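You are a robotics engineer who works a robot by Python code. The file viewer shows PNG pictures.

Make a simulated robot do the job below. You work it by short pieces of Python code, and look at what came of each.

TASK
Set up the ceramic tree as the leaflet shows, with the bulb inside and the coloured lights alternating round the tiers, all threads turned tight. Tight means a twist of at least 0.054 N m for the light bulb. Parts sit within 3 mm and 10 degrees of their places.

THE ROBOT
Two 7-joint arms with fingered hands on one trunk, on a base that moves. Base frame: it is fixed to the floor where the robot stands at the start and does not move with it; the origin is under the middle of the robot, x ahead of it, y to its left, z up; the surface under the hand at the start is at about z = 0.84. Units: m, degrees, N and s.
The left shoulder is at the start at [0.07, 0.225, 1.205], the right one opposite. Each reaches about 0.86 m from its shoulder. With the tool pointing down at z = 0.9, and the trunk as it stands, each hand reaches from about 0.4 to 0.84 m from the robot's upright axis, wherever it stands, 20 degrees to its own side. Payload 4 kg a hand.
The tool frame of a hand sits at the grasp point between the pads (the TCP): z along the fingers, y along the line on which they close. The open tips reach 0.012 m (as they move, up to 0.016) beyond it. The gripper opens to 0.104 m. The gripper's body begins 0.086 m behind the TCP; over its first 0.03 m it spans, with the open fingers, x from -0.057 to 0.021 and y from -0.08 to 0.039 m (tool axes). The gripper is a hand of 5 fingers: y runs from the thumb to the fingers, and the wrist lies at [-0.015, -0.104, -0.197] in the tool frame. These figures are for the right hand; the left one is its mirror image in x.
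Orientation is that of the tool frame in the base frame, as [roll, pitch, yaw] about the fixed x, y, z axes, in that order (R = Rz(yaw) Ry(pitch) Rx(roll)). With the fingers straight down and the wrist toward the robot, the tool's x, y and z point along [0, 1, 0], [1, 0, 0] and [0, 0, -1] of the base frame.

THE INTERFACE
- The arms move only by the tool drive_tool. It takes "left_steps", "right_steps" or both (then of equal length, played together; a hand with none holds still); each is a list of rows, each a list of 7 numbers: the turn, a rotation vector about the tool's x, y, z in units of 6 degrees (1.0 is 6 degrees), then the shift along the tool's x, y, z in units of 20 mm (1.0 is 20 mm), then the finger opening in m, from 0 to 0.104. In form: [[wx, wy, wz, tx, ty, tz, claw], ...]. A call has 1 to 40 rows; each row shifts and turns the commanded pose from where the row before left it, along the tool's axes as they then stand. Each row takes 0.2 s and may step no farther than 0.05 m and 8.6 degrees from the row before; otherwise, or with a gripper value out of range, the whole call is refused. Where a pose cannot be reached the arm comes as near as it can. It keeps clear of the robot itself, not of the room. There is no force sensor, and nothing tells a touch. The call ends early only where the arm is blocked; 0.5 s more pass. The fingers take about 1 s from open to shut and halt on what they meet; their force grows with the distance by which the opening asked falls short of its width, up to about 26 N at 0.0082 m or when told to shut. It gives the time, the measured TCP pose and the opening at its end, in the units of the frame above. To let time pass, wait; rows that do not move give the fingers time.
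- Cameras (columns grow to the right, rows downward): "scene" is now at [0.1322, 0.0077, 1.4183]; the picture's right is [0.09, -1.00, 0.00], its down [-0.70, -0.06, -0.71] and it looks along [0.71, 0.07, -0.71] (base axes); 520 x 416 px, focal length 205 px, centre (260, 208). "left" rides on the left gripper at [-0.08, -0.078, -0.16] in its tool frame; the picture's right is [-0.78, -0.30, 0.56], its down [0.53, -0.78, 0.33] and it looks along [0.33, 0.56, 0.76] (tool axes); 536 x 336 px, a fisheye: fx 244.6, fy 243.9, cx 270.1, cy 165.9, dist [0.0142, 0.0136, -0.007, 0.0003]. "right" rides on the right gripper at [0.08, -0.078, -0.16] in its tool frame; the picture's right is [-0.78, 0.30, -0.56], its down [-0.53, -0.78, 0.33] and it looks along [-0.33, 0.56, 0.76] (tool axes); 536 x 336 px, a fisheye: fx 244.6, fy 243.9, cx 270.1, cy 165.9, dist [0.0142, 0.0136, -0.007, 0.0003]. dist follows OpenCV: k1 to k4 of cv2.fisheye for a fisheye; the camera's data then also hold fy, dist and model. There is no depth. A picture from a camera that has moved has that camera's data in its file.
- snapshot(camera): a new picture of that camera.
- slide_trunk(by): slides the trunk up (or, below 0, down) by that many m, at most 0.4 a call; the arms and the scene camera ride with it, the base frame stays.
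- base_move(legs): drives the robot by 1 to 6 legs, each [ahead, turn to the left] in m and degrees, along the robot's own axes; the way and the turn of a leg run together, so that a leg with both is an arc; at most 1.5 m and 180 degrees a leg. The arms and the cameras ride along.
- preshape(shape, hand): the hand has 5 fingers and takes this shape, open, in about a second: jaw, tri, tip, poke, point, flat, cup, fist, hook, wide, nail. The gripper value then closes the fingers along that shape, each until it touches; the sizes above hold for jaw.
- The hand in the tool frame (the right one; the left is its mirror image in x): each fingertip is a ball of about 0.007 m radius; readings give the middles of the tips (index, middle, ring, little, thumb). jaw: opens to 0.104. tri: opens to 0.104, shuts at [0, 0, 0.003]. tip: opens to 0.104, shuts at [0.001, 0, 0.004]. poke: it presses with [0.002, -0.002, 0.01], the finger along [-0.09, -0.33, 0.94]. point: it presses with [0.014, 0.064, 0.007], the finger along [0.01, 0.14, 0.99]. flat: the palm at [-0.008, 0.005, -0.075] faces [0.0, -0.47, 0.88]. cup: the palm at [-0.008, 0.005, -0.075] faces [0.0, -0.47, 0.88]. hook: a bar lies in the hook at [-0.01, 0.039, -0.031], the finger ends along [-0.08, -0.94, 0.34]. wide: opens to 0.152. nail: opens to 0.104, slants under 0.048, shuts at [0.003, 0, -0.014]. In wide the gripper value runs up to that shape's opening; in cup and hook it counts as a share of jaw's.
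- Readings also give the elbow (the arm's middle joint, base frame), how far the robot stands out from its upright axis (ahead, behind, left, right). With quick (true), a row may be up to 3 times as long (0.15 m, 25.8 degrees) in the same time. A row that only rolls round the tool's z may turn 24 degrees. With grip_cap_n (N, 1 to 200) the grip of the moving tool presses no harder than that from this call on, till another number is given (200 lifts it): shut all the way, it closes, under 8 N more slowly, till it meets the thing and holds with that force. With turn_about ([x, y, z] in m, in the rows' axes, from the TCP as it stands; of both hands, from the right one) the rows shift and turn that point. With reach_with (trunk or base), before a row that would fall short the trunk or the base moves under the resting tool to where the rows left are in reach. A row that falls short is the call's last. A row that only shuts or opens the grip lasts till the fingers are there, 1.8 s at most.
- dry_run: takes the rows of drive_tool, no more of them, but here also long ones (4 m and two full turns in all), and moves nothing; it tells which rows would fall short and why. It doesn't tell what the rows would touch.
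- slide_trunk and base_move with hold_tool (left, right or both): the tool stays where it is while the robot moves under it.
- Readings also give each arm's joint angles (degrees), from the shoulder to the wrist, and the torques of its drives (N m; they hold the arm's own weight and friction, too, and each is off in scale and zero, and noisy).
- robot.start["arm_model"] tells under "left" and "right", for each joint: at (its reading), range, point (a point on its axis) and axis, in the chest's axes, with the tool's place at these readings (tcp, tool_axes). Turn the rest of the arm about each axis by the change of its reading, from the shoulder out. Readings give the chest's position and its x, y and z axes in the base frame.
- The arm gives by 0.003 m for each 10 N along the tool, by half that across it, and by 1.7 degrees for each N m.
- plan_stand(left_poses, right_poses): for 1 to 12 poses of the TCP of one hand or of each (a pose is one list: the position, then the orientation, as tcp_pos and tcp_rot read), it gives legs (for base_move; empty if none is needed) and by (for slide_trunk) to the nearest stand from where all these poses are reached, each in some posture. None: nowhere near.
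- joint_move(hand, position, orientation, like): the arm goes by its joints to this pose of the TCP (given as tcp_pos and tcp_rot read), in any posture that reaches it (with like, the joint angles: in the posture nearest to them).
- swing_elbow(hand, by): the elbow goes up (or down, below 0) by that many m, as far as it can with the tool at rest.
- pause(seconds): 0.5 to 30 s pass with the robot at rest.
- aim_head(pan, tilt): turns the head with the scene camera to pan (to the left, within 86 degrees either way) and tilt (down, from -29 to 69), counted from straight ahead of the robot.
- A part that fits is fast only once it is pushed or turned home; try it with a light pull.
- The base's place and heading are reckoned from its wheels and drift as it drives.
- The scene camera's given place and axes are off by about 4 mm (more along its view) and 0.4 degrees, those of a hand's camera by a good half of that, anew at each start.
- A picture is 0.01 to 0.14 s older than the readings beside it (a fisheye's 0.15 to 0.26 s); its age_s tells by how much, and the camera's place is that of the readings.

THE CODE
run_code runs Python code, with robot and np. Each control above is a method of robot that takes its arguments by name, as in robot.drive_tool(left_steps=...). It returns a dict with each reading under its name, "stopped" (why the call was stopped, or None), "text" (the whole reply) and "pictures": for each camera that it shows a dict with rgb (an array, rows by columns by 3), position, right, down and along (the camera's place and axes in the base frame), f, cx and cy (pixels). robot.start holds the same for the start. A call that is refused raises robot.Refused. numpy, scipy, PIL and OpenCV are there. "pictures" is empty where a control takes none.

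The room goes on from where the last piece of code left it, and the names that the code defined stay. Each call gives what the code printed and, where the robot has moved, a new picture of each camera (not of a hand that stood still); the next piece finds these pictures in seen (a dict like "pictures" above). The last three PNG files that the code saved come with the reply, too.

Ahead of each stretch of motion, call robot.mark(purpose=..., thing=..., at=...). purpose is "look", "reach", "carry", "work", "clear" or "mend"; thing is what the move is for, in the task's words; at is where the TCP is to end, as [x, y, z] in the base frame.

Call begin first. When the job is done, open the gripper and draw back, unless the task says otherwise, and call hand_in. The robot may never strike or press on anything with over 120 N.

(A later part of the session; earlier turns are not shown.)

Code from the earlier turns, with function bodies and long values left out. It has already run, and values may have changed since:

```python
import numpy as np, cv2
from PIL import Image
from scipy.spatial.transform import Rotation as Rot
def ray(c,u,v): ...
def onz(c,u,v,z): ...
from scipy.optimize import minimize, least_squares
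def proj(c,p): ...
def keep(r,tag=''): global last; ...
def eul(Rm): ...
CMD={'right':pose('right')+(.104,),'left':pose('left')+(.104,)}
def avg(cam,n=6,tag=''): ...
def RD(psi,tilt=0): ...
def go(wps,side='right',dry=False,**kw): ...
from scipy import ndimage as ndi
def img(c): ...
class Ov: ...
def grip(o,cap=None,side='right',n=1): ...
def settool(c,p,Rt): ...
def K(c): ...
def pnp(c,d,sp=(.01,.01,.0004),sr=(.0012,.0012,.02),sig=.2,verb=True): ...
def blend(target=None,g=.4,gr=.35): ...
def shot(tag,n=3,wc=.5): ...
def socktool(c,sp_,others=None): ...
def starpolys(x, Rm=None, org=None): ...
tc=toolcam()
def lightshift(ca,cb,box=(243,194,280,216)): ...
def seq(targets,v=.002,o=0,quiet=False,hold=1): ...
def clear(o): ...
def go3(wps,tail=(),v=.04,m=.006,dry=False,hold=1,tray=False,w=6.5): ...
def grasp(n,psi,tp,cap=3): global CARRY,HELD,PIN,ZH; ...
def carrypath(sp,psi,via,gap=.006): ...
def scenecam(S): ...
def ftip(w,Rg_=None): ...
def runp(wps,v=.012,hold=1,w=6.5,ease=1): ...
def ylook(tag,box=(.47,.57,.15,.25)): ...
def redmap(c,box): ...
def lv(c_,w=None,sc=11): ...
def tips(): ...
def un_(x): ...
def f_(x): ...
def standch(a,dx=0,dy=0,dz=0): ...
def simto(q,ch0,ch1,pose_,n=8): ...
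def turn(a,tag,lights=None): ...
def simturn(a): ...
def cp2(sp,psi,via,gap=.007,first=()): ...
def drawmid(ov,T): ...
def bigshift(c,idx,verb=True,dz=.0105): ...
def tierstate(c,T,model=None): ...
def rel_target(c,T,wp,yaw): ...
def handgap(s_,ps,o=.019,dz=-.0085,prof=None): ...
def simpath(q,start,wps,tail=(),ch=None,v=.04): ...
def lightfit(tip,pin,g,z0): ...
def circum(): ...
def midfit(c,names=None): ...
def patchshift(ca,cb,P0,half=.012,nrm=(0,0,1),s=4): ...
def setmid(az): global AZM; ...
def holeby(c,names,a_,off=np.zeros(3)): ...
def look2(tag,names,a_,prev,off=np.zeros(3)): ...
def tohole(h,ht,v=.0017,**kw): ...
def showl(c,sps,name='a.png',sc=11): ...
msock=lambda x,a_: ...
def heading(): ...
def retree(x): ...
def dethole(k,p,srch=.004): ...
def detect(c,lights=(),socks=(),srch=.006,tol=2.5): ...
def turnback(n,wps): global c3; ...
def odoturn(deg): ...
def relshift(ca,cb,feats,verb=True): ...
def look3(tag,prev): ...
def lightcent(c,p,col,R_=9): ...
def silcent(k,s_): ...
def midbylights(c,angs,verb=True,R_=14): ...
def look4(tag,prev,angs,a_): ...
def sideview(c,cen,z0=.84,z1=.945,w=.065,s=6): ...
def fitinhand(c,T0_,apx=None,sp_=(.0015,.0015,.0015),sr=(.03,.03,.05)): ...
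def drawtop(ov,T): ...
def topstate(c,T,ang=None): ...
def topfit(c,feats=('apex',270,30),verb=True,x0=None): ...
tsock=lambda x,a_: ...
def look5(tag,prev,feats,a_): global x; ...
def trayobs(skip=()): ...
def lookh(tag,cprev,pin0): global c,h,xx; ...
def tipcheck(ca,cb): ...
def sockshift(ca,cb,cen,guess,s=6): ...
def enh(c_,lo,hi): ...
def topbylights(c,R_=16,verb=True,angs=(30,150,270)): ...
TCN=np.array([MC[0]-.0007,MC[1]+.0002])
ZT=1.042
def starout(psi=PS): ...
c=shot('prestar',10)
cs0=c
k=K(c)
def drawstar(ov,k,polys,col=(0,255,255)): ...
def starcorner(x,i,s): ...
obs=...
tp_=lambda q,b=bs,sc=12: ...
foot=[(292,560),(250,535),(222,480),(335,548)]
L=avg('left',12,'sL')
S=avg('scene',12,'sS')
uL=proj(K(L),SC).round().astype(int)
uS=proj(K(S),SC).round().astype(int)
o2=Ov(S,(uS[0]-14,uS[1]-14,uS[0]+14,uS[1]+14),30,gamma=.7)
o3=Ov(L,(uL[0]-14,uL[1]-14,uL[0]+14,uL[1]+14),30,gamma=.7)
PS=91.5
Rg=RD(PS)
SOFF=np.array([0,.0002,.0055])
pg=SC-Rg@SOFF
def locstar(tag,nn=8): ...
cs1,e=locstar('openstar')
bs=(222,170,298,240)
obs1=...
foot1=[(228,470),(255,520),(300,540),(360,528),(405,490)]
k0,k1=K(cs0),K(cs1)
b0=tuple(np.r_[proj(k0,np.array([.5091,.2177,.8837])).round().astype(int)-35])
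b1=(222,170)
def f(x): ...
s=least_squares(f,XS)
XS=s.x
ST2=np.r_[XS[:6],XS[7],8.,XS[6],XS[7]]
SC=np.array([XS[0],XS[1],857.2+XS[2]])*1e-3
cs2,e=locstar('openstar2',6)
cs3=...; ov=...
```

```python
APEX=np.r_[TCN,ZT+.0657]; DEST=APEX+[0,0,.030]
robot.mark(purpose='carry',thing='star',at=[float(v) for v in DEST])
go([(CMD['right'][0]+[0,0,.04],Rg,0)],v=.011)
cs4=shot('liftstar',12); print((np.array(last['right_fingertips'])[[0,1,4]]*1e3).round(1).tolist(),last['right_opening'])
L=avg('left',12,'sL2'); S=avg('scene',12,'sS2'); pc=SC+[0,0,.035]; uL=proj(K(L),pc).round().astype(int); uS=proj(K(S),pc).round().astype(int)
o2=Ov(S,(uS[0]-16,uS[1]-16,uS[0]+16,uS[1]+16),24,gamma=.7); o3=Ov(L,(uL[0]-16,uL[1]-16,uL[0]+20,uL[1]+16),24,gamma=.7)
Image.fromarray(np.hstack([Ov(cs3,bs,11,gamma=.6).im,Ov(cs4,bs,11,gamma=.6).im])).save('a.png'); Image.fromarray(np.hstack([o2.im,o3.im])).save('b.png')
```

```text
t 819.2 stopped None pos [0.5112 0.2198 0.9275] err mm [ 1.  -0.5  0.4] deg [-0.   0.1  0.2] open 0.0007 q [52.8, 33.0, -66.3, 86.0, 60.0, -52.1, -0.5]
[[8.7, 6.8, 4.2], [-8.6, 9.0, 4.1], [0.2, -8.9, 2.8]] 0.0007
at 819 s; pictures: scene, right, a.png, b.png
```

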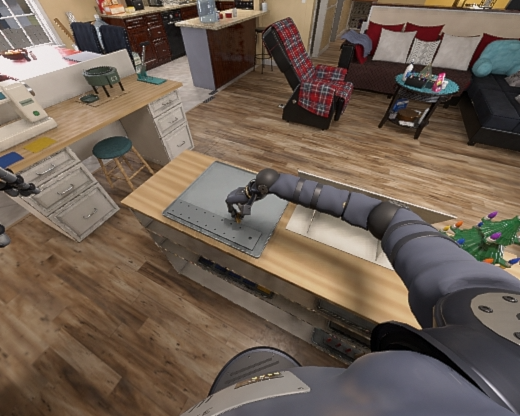

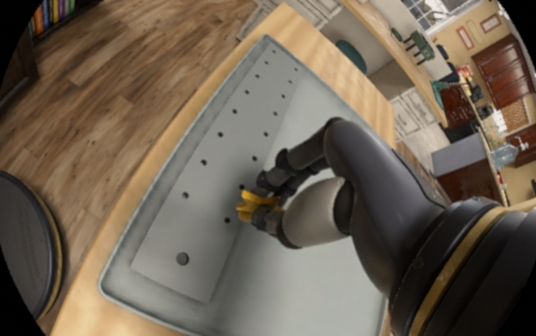

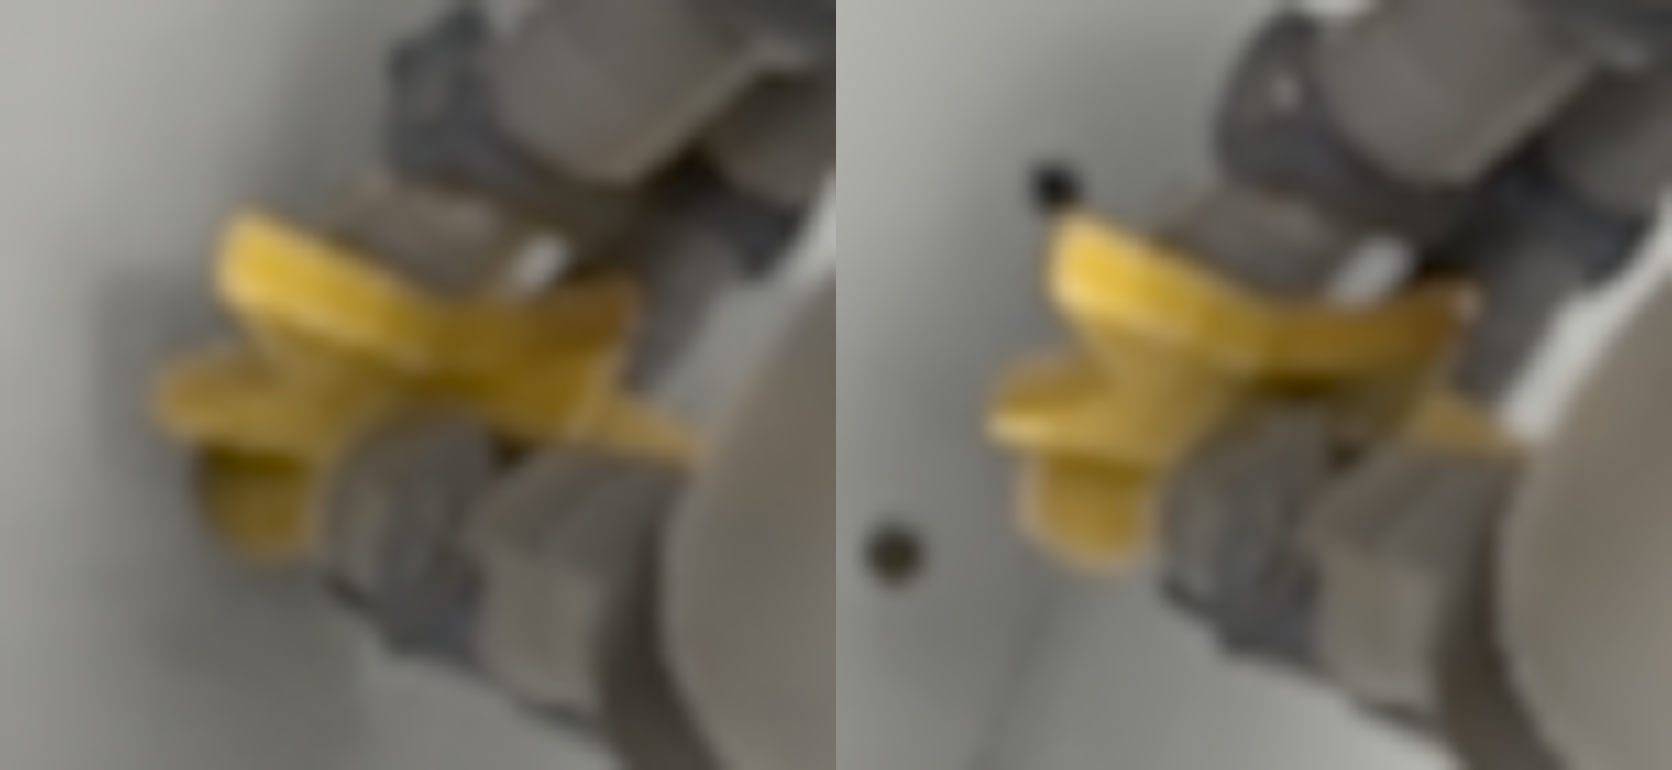

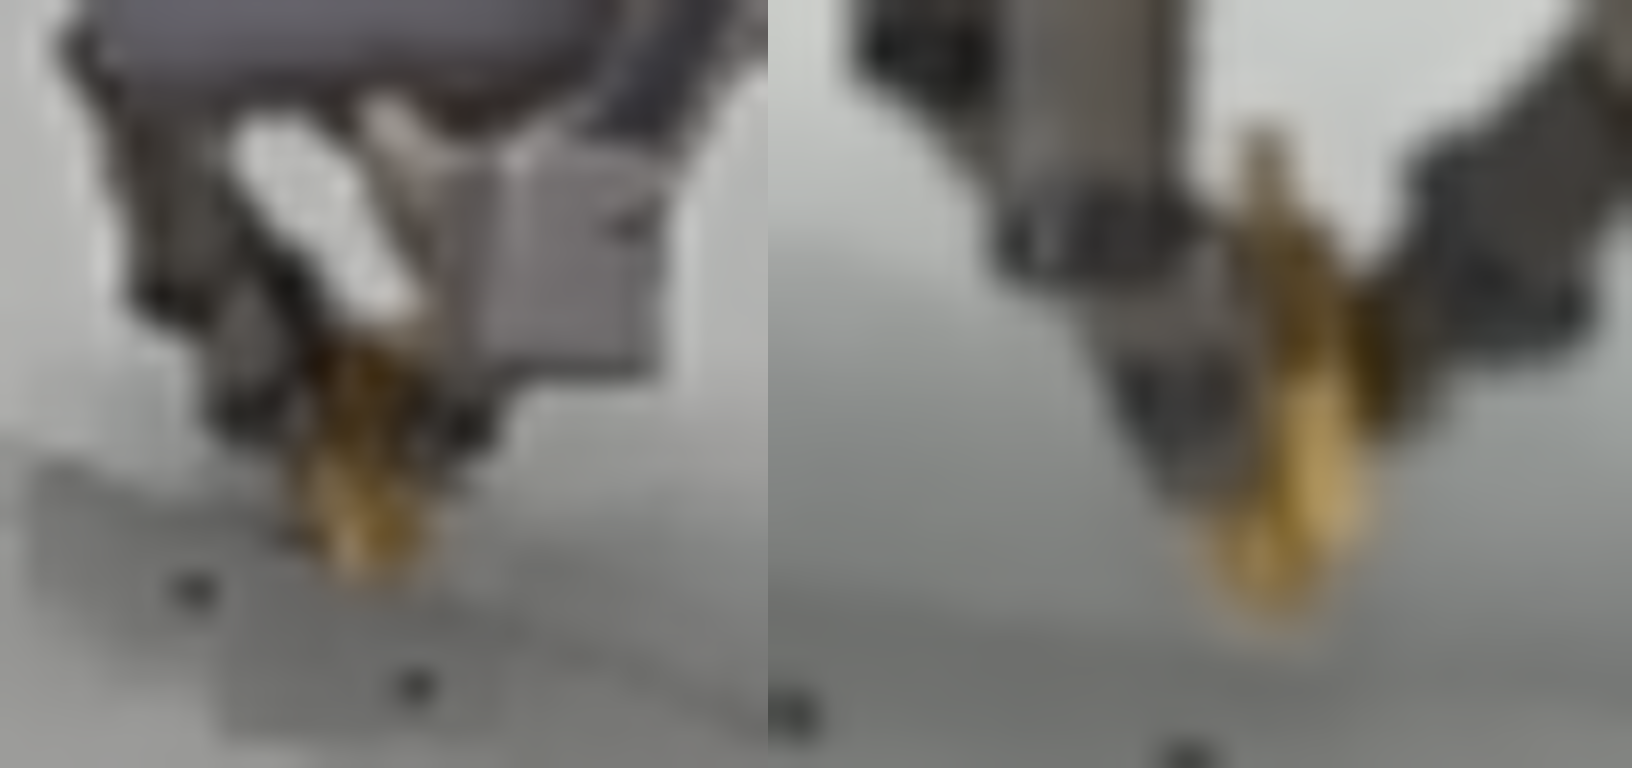

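```python
d=detect(cs4,[],[]); tp=pnp(cs4,d,sp=(.005,.005,.0007)); settool(cs4,*tp); k4=K(cs4)
q=dethole(k4,np.array([.5085,.2177,.8572]),.005); SH=onz(k4,*q,.8572); print('star hole',SH,q)
for cc in (cs1,cs2,cs3): print((socktool(cc,SH)*1e3).round(1))
print(lightshift(cs3,cs4,box=(232,185,282,226)))
def enh2(c_,bx,sc,lo,hi,a=.8):
    I=img(c_)[bx[1]:bx[3],bx[0]:bx[2]].astype(np.float32); g=cv2.GaussianBlur(I,(0,0),1.0); I=I+a*(I-g)
    return np.clip((cv2.resize(I,None,fx=sc,fy=sc,interpolation=cv2.INTER_CUBIC)-lo)/(hi-lo)*255,0,255).astype(np.uint8)
bq=(230,180,295,228)
Image.fromarray(enh2(cs4,bq,22,20,200)).save('a.png'); Image.fromarray(enh2(cs1,bq,22,20,200)).save('b.png')
```

```text
pnp n 15 d mm [-1.2 -1.  -1.1] deg [-0.04 -0.02 -0.14] rms px 0.11
star hole [0.5082 0.217  0.8572] [226.8249 219.8849]
[ 0.3  0.7 29.5]
[ 2.3 -2.1 29.7]
[ 2.2 -2.1 29.8]
(array([-0.6 ,  0.27]), np.float32(-1.0), 0.961)
at 819 s; pictures: a.png, b.png
```

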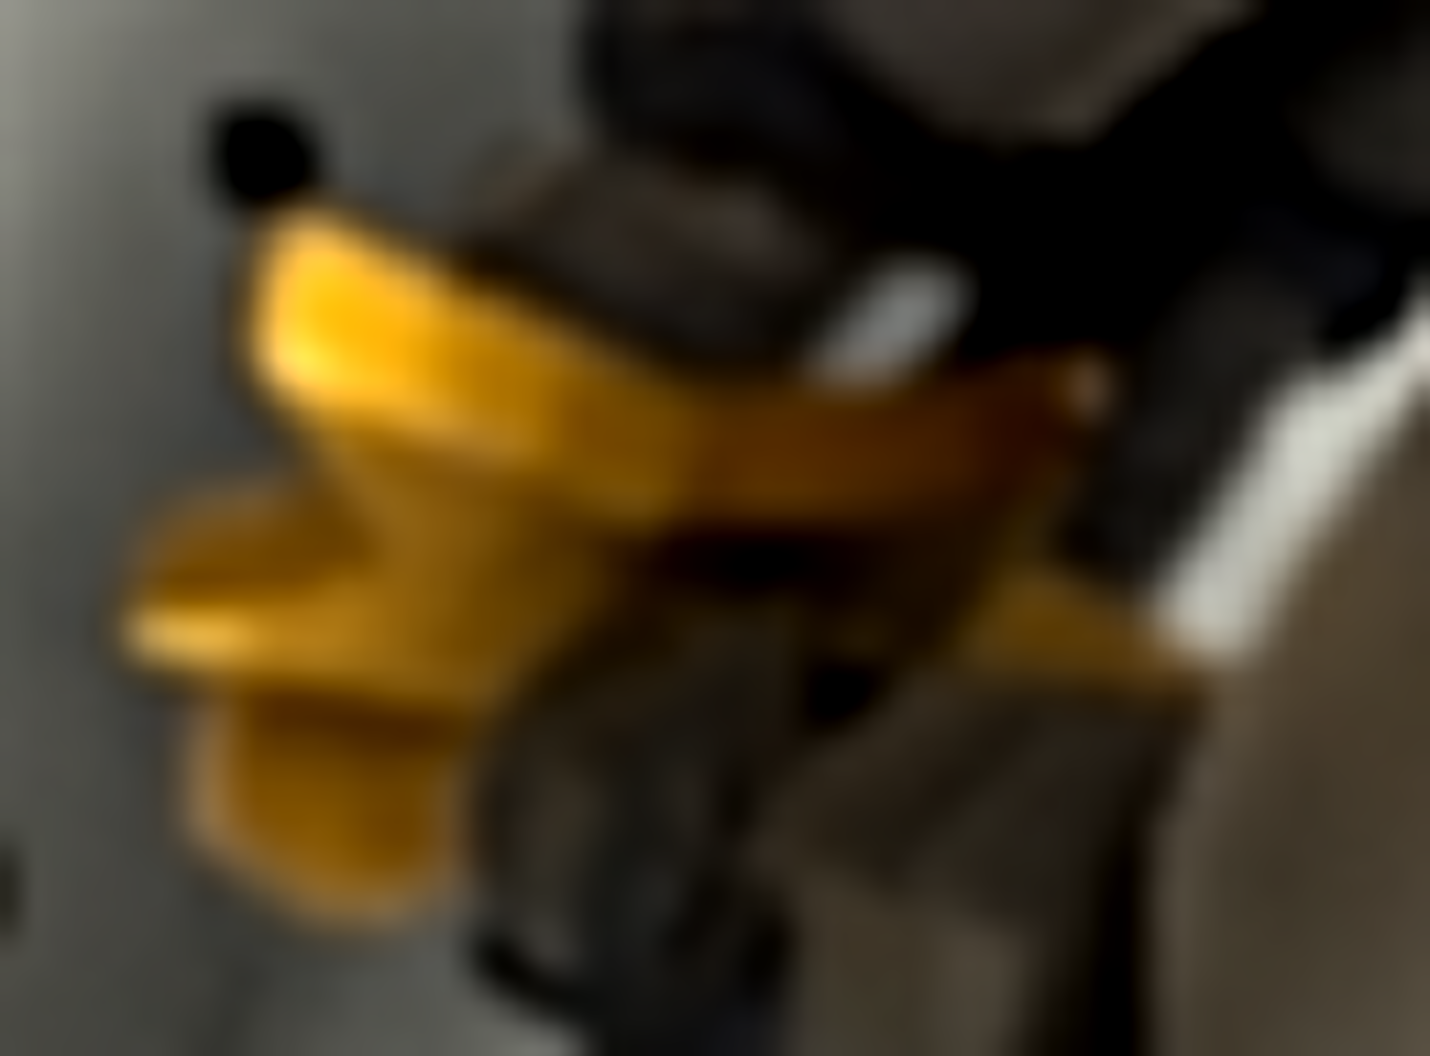

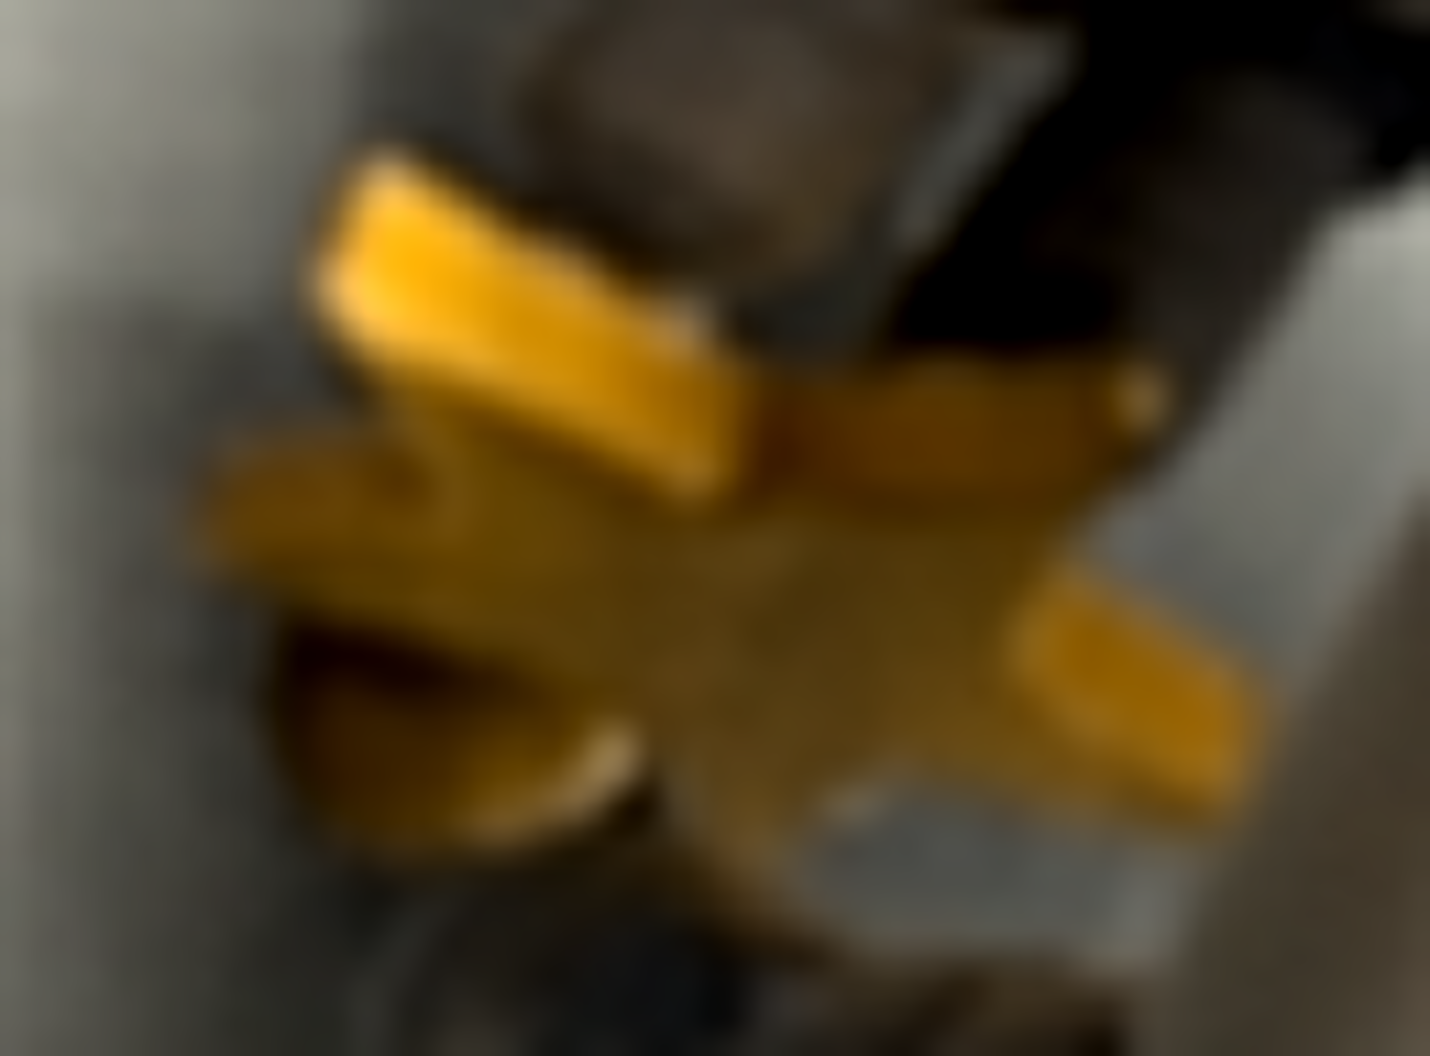

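```python
def sc_local(g,i,s):
    zc,R_,r_,t=g[:4]; a=np.radians(90+36*i); rr=R_ if i%2==0 else r_; return np.array([rr*np.cos(a),s*t/2,rr*np.sin(a)+zc])
R0=np.diag([-1.,1,-1])   # star axes in the tool frame
def spose(y): return np.array(y[:3]),Rot.from_rotvec(np.radians(y[3:6])).as_matrix()@R0
def sres(g,y,ob,ft,cv):
    o_,Rm=spose(y); r=[proj(tc,(o_+Rm@sc_local(g,*i))*1e-3)-cv(q) for i,q in ob.items()]; rf=[]
    for q in ft:
        oo,dd=ray(tc,*cv(q)); oo=Rm.T@(oo*1e3-o_); dd=Rm.T@dd; P_=oo-dd*oo[2]/dd[2]; rf.append(np.linalg.norm(P_[:2])-g[4])
    return np.r_[np.concatenate(r)/.6,np.array(rf)/.35]
cv_=lambda q:np.array([230+q[0]/22-.5,180+q[1]/22-.5])
O1={(2,1):(380,140),(2,-1):(305,285),(1,1):(760,365),(1,-1):(705,505),(0,1):(1165,360),(0,-1):(1120,490),(9,-1):(1000,660),(8,1):(1270,700),(8,-1):(1225,835),(4,-1):(190,550),(4,1):(235,430),(6,-1):(750,885),(7,-1):(880,775)}
F1=[(270,700),(290,790),(350,848),(440,860),(560,825),(640,750)]
O4={(2,1):(300,195),(2,-1):(240,350),(1,1):(710,385),(1,-1):(655,535),(0,1):(1110,350),(0,-1):(1060,490),(4,-1):(115,645),(4,1):(160,520)}
F4=[(187,760),(195,840),(250,890),(350,925),(430,915)]
def f(x):
    g,y1,y4=x[:5],x[5:11],x[11:17]
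    return np.r_[sres(g,y1,O1,F1,cv_),sres(g,y4,O4,F4,cv_),(y1[:3]-[.3,.7,29.5])/[.5,.5,.4],y1[3:5]/1.,(y4[:3]-[2.2,-2.1,29.8])/[.6,.6,.6]]
s=least_squares(f,np.r_[25,22,9,6,7, .3,.7,29.5,0,0,0, 2.2,-2.1,29.8,0,0,0]); G=s.x[:5]; Y1=s.x[5:11]; Y4=s.x[11:]; print(G.round(2),Y1.round(2),Y4.round(2)); print(s.fun.round(1))
def spolys(y,g=None):
    g=G if g is None else g; o_,Rm=spose(y); P_=starpolys(np.r_[0,0,g[:4],g[4],0.1,0,g[4]],Rm,o_*1e-3); b=np.linspace(0,2*np.pi,16,endpoint=False)
    return P_+[(np.array([[2.3*np.cos(k_),2.3*np.sin(k_),h_] for k_ in b for h_ in(0,-8)])@Rm.T+o_)*1e-3]
ims=[]
for cc,y in ((cs1,Y1),(cs4,Y4)):
    ov=Ov(cc,bq,13,gamma=.65); drawstar(ov,tc,spolys(y)); ims.append(ov.im)
Image.fromarray(np.hstack(ims)).save('a.png')
```

```text
[22.93 23.22 10.96  6.    8.47] [-0.9   2.57 28.72  0.48  0.42 -0.47] [ 1.63 -1.52 29.09  4.74  2.36 -4.91]
[ 0.4  0.8  1.8  0.5 -0.1 -0.8  0.3 -0.7 -2.4 -1.2 -2.5  0.2 -1.   0.1  3.5  1.5  4.   1.6 -0.3  0.7  0.2  0.1 -1.3 -1.1  0.2 -0.4 -1.3  0.9  0.6 -2.  -0.8
  4.3  0.9  0.9  2.4  0.2 -1.2 -0.1  0.4 -0.4 -2.  -0.4 -0.3  0.5 -1.  -0.7 -1.6 -1.4 -1.5  1.8  0.4 -1.2 -1.1 -2.4  3.7 -2.   0.5  0.4 -0.9  1.  -1.2]
at 819 s; pictures: a.png
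```

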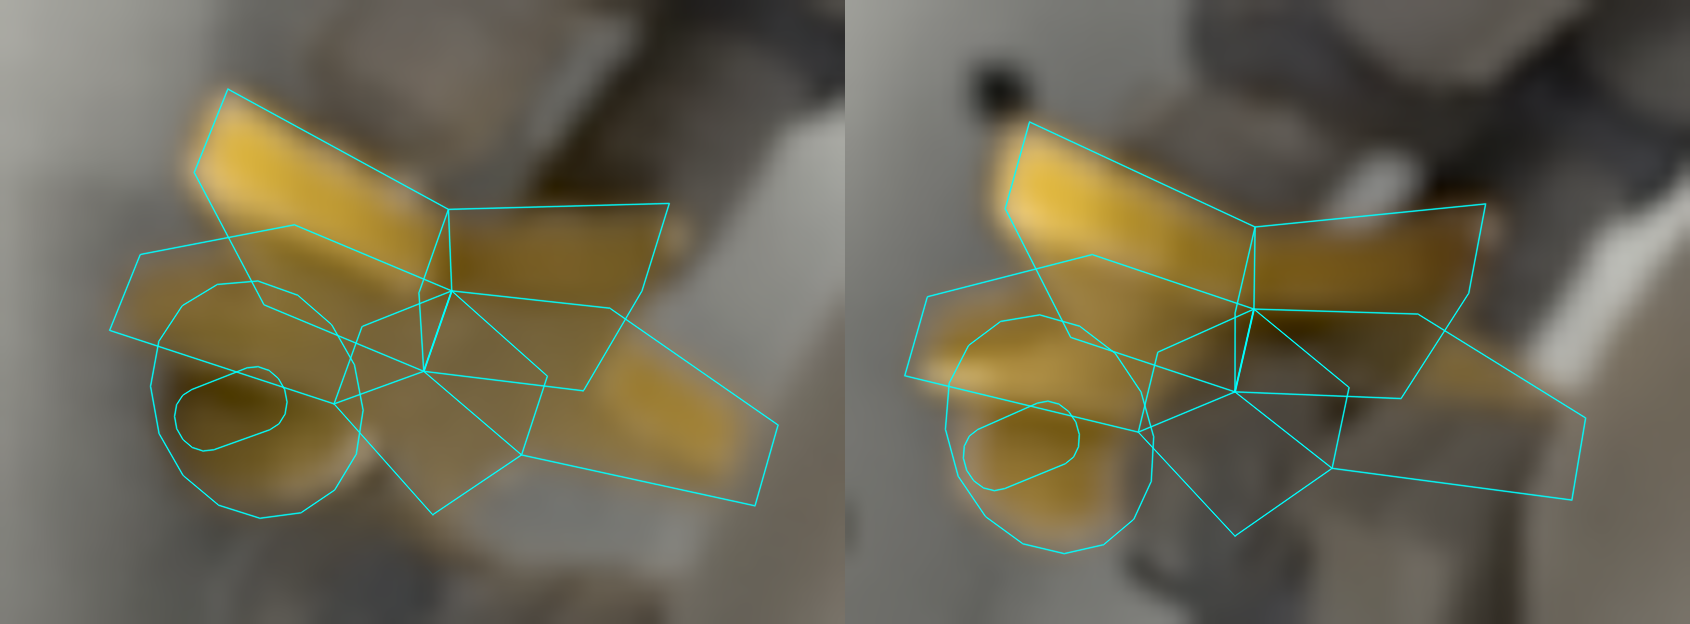

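```python
ids=[2,1,0,4]
def sres2(V,t,fr,fh,y,ob,ft,cv):
    o_,Rm=spose(y); r=[proj(tc,(o_+Rm@np.array([V[ids.index(i)][0],s_*t/2,V[ids.index(i)][1]]))*1e-3)-cv(q) for (i,s_),q in ob.items() if i in ids]; rf=[]
    for q in ft:
        oo,dd=ray(tc,*cv(q)); oo=Rm.T@(oo*1e3-o_); dd=Rm.T@dd; P_=oo+dd*(fh-oo[2])/dd[2]; rf.append(np.linalg.norm(P_[:2])-fr)
    return np.r_[np.concatenate(r)/.5,np.array(rf)/.3]
V0=np.array([sc_local([25,22,9.5,6],i,1)[[0,2]] for i in ids])
def f(x):
    V=x[:8].reshape(4,2); t,fr,fh=x[8:11]; y1,y4=x[11:17],x[17:23]
    return np.r_[sres2(V,t,fr,fh,y1,O1,F1,cv_),sres2(V,t,fr,fh,y4,O4,F4,cv_),(y1[:3]-[.3,.7,29.5])/[.4,.4,.3],y1[3:5]/.5,(y1[5]-0)/1.5,(y4[:3]-[2.5,-2.0,29.8])/[.6,.6,.6],V[2,0]/.3,(V-V0).ravel()/3,(fh-1)/2]
s=least_squares(f,np.r_[V0.ravel(),6,7,0, .3,.7,29.5,0,0,0, 2.2,-2.1,29.8,0,0,0]); X2=s.x; print(X2[:8].reshape(4,2).round(1).tolist(),X2[8:11].round(2),X2[11:17].round(2),X2[17:].round(2)); print(s.fun.round(1))
print(np.sqrt(np.diag(np.linalg.inv(s.jac.T@s.jac)))[17:].round(2))
Y4=X2[17:]; o4,R4=spose(Y4); print('pin end',(o4-8*R4[:,2]).round(2),'centre',(o4+25*R4[:,2]).round(2))
```

```text
[[-22.0, 32.7], [-5.9, 34.9], [0.2, 50.7], [-12.6, 6.7]] [5.88 8.58 3.95] [ 0.36  1.5  29.26 -0.45  0.16  0.93] [ 2.73 -2.51 30.2   3.6   1.71 -3.23]
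[-0.6  0.4  0.7 -0.2  0.6 -0.2  0.6 -0.3 -0.4 -1.2 -0.9  0.3  0.3  1.2  1.3  0.6 -1.3  1.5  1.  -2.2 -1.8  3.1 -0.6  0.5  0.6 -0.6 -1.3  0.6  0.1  0.  -0.4
 -0.4  1.1  0.5 -0.7 -0.7 -0.9 -1.2 -1.4  2.5  1.  -1.  -1.4  0.2  2.  -0.8 -0.9  0.3  0.6  0.4 -0.8  0.7  0.6 -0.4  0.3 -0.1  0.7  0.1  1.2  0.1 -0.2  1.5]
[0.35 0.35 0.55 0.68 0.68 1.49]
pin end [ 2.95 -3.01 38.18] centre [ 2.03 -0.92  5.26]
at 819 s; pictures: none, as the robot has not moved
```

```python
Y4=np.array([2.5,-2.2,29.9,4,2,-4]); o4,R4=spose(Y4); G=np.array([26,23.5,10,6,7.5])
L=avg('left',24,'sL3'); kL=K(L); q=dethole(kL,SH,.012) 
pt,Rt=cs4['tool']; u0=proj(kL,SH); print(u0,q)
bL=(int(u0[0])-14,int(u0[1])-32,int(u0[0])+18,int(u0[1])+6); ov=Ov(L,bL,24,gamma=.8)
I=img(L)[int(u0[1])-6:int(u0[1])+7,int(u0[0])-6:int(u0[0])+9].mean(2); w=np.clip(np.median(I)-I-8,0,None); cy,cx=ndi.center_of_mass(w); uh=np.array([int(u0[0])-6+cx,int(u0[1])-6+cy]); dl=uh-u0; print(dl)
for P_ in spolys(Y4):
    h_=cv2.convexHull(ov.px(proj(kL,P_@Rt.T+pt)+dl).astype(np.float32))[:,0]; cv2.polylines(ov.im,[np.round(h_*16).astype(np.int32)],True,(0,255,255),1,cv2.LINE_AA,4)
Image.fromarray(np.hstack([enh2(L,bL,24,40,200),ov.im])).save('a.png')
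def starpose(gap,al=-92.5,ap=None):
    Rt_=Rot.from_euler('z',al,degrees=True).as_matrix()@R4.T; return (APEX if ap is None else ap)+[0,0,gap]-Rt_@o4*1e-3,Rt_
CARRY=np.array([np.r_[(o4+R4@np.array(v))*1e-3,r_] for v,r_ in (([0,0,-7],.004),([0,0,4],.008),([-14,0,7],.004),([14,0,7],.004),([-22,0,33],.004),([22,0,33],.004))])
pa,Ra=starpose(.019); print(pa,eul(Ra))
W=[([.514,.13,.975],RD(78),0),([.516,-.05,.98],RD(54),0),([.522,-.31,1.0],RD(45),0),([.57,-.44,1.11],RD(28),0),([.655,-.5,1.18],RD(6),0),(pa+[0,0,.02],Ra,0)],[((pa,Ra,0),.006)]
o=go3(*W,v=.038,dry=True)
```

```text
[480.3347 104.0752] [484.0772 104.5518]
[ 3.6345 -0.1793]
[ 0.722  -0.5086  1.1567] [175.932    1.8572  83.432 ]
32 rows every row is in reach | elb 39 fore 50 wr 53 cam 168 hand 53 tree 8 | err 31 -32:53 34:146 -99:-57 88:140 -10:89 -60:66 2:150 step 92
at 819 s; pictures: scene, a.png
```

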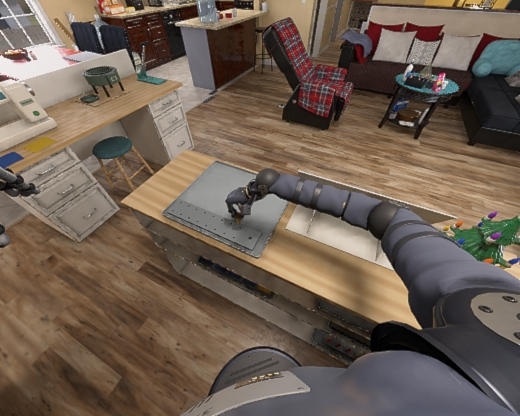

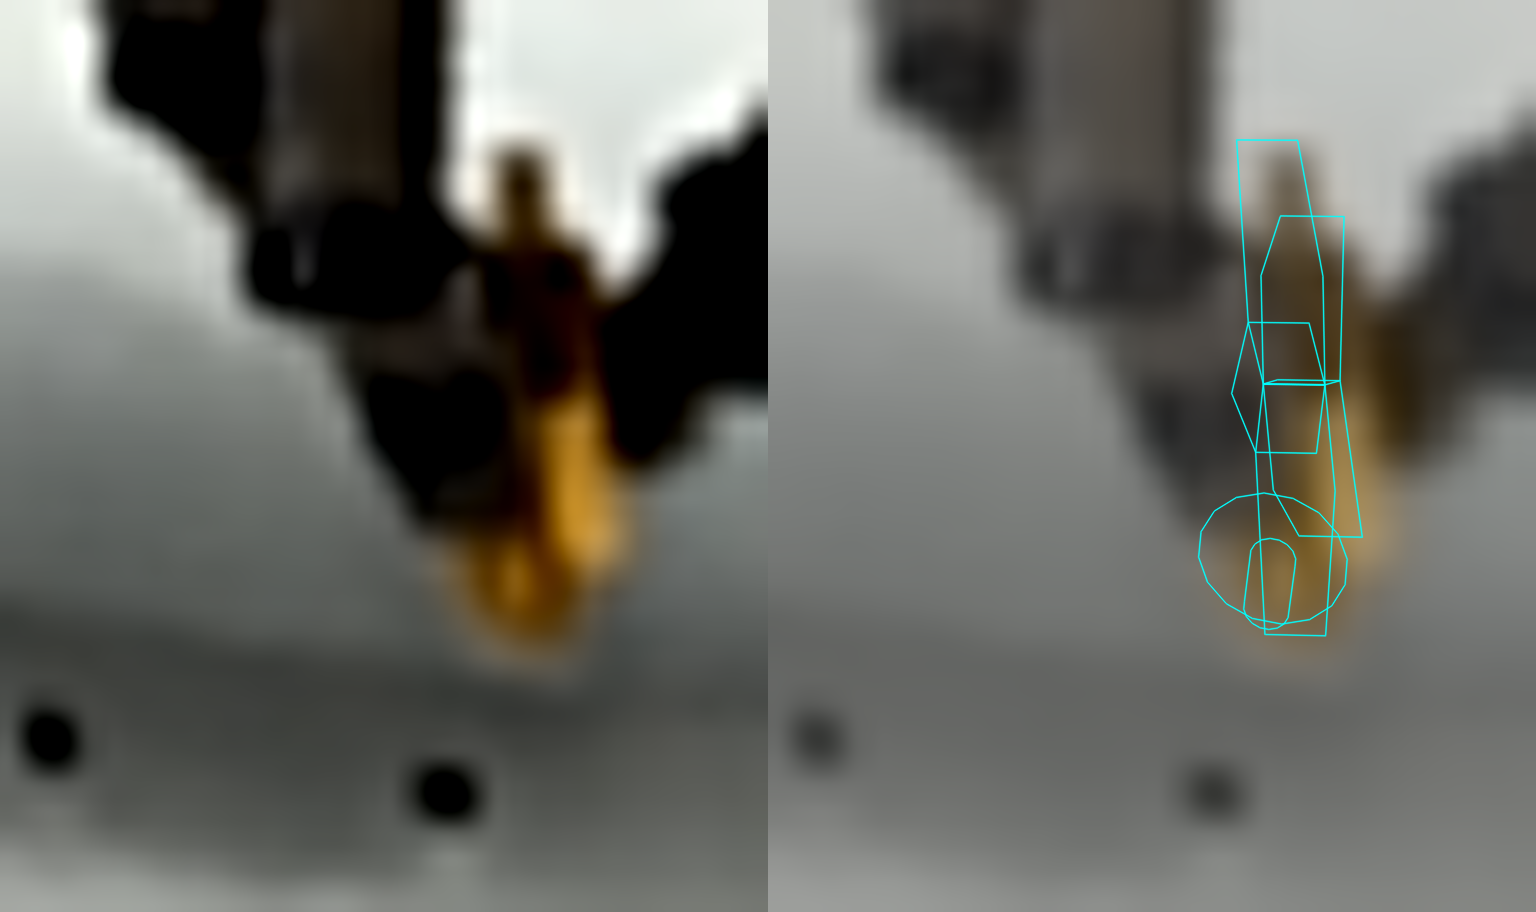

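```python
pa,Ra=starpose(.018)
for via in ([([.575,-.45,1.055],RD(28),0),([.645,-.52,1.125],RD(8),0),([.695,-.515,1.165],Ra,0)],
            [([.58,-.46,1.05],RD(26),0),([.655,-.53,1.125],RD(4),0),([.70,-.518,1.166],Ra,0)]):
    W=[([.514,.13,.975],RD(78),0),([.516,-.05,.975],RD(54),0),([.525,-.31,.985],RD(45),0)]+via+[(pa+[0,0,.009],Ra,0)],[((pa,Ra,0),.005)]
    o=go3(*W,v=.036,dry=True); print([int(oo['q'][1]) for oo in o[15:]],[int(clear(oo)['tree']*1e3) for oo in o[15:]])
```

```text
32 rows every row is in reach | elb 39 fore 50 wr 53 cam 167 hand 58 tree 7 | err 0 9:53 34:143 -104:-57 88:139 -14:59 -59:18 2:136 step 9
[124, 128, 132, 135, 138, 139, 140, 140, 140, 140, 142, 143, 141, 140, 139, 139, 139] [163, 138, 119, 99, 80, 67, 53, 45, 45, 39, 42, 28, 15, 15, 11, 6, 6]
32 rows every row is in reach | elb 39 fore 50 wr 53 cam 165 hand 60 tree 7 | err 0 9:53 34:142 -104:-57 88:139 -14:59 -59:17 2:136 step 9
[124, 128, 131, 135, 137, 138, 139, 139, 139, 139, 140, 142, 141, 140, 139, 139, 139] [166, 141, 120, 101, 80, 65, 50, 38, 39, 37, 34, 27, 16, 15, 11, 6, 6]
at 819 s; pictures: scene
```

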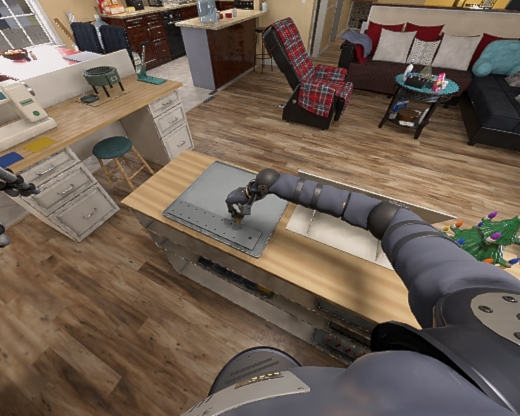

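```python
pa,Ra=starpose(.0195)
W=[([.514,.13,.975],RD(78),0),([.516,-.05,.975],RD(54),0),([.525,-.31,.985],RD(45),0),([.58,-.46,1.05],RD(26),0),([.655,-.53,1.127],RD(4),0),([.70,-.518,1.168],Ra,0),(pa+[0,0,.009],Ra,0)],[((pa,Ra,0),.005)]
go3(*W,v=.036)
H0=c=shot('hovstar',12); print(last['right_opening'],(np.array(last['right_fingertips'])[[0,1,4]]*1e3).round(1).tolist())
h=socktool(c,APEX); print('apex in tool (kinematic)',(h*1e3).round(1),proj(tc,h).round(1))
bq=(218,180,295,240); ov=Ov(c,bq,11,gamma=.8); drawstar(ov,tc,spolys(Y4)); ov.hc(K(c),APEX,.003); ov.hc(K(c),APEX,.0072)
Image.fromarray(np.vstack([np.hstack([Ov(cs4,bq,11,gamma=.65).im,Ov(c,bq,11,gamma=.8).im]),np.hstack([ov.im,ov.im*0])])).save('a.png')
```

```text
32 rows every row is in reach | elb 39 fore 50 wr 53 cam 166 hand 60 tree 8 | err 0 9:53 34:143 -104:-57 88:139 -14:59 -59:17 2:137 step 9
t 826.0  pos [ 0.7252 -0.5103  1.1564] err [ 3.2 -1.6 -0.8] open 0.0002 q [7.7, 139.0, -75.5, 96.6, 19.1, 9.0, 128.2]
0.0002 [[7.7, 6.2, 6.1], [-8.6, 9.0, 4.1], [0.2, -8.9, 2.8]]
apex in tool (kinematic) [ 4.  -6.3 47.7] [232.3 219.4]
at 826 s; pictures: scene, right, a.png
```

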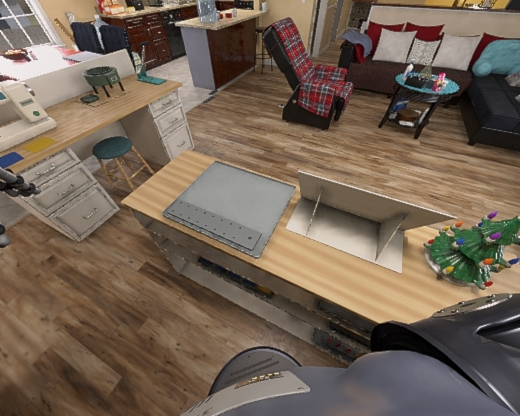

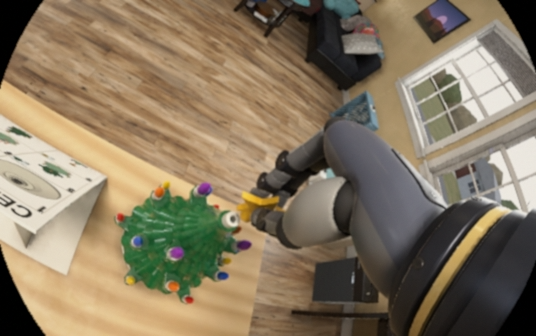

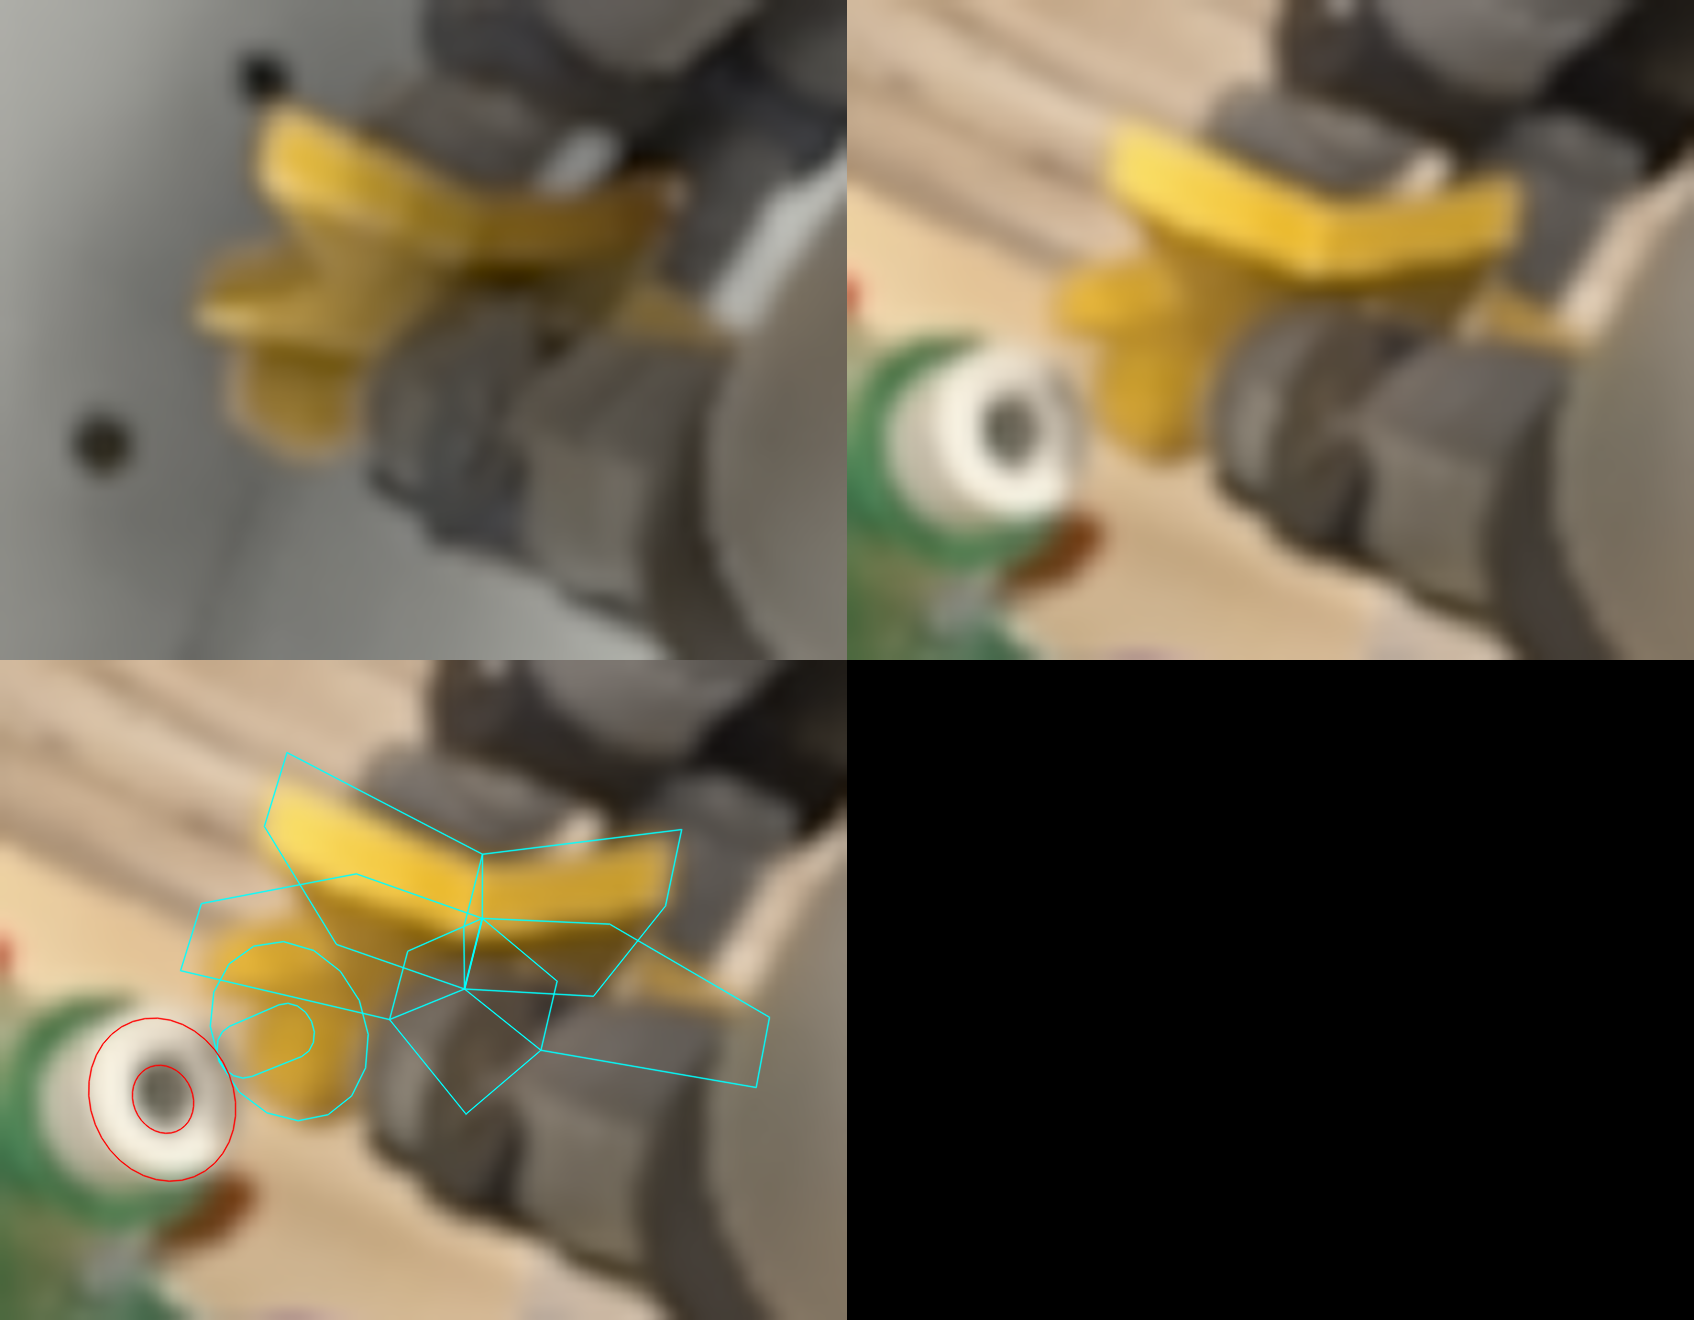

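```python
bq=(230,180,295,228)
Image.fromarray(enh2(H0,bq,22,40,250)).save('a.png')
I=img(H0)[bq[1]:bq[3],bq[0]:bq[2]].astype(np.float32); I4=img(cs4)[bq[1]:bq[3],bq[0]:bq[2]].astype(np.float32)
f_=lambda I:np.clip(cv2.resize((I[...,1]-I[...,2])/(I.sum(2)+20),None,fx=13,fy=13,interpolation=cv2.INTER_CUBIC)*900,0,255).astype(np.uint8)
Image.fromarray(np.hstack([f_(I4),f_(I)])).save('b.png')
xm=midbylights(H0,[60,120,180,240],R_=9); xt=topbylights(H0,R_=11)
```

```text
mid by lights [ 0.7232 -0.5073  0.9755] [ 0.13 -0.07 -0.32] res [-0.2  0.5 -0.1 -0.3  0.  -0.4  0.3  0.2]
top by lights [ 0.723  -0.5073  1.042 ] [-0.34 -0.1  -0.42] res [-0.1 -0.1  0.1 -0.  -0.1  0.1  0.1 -0. ]
at 826 s; pictures: a.png, b.png
```

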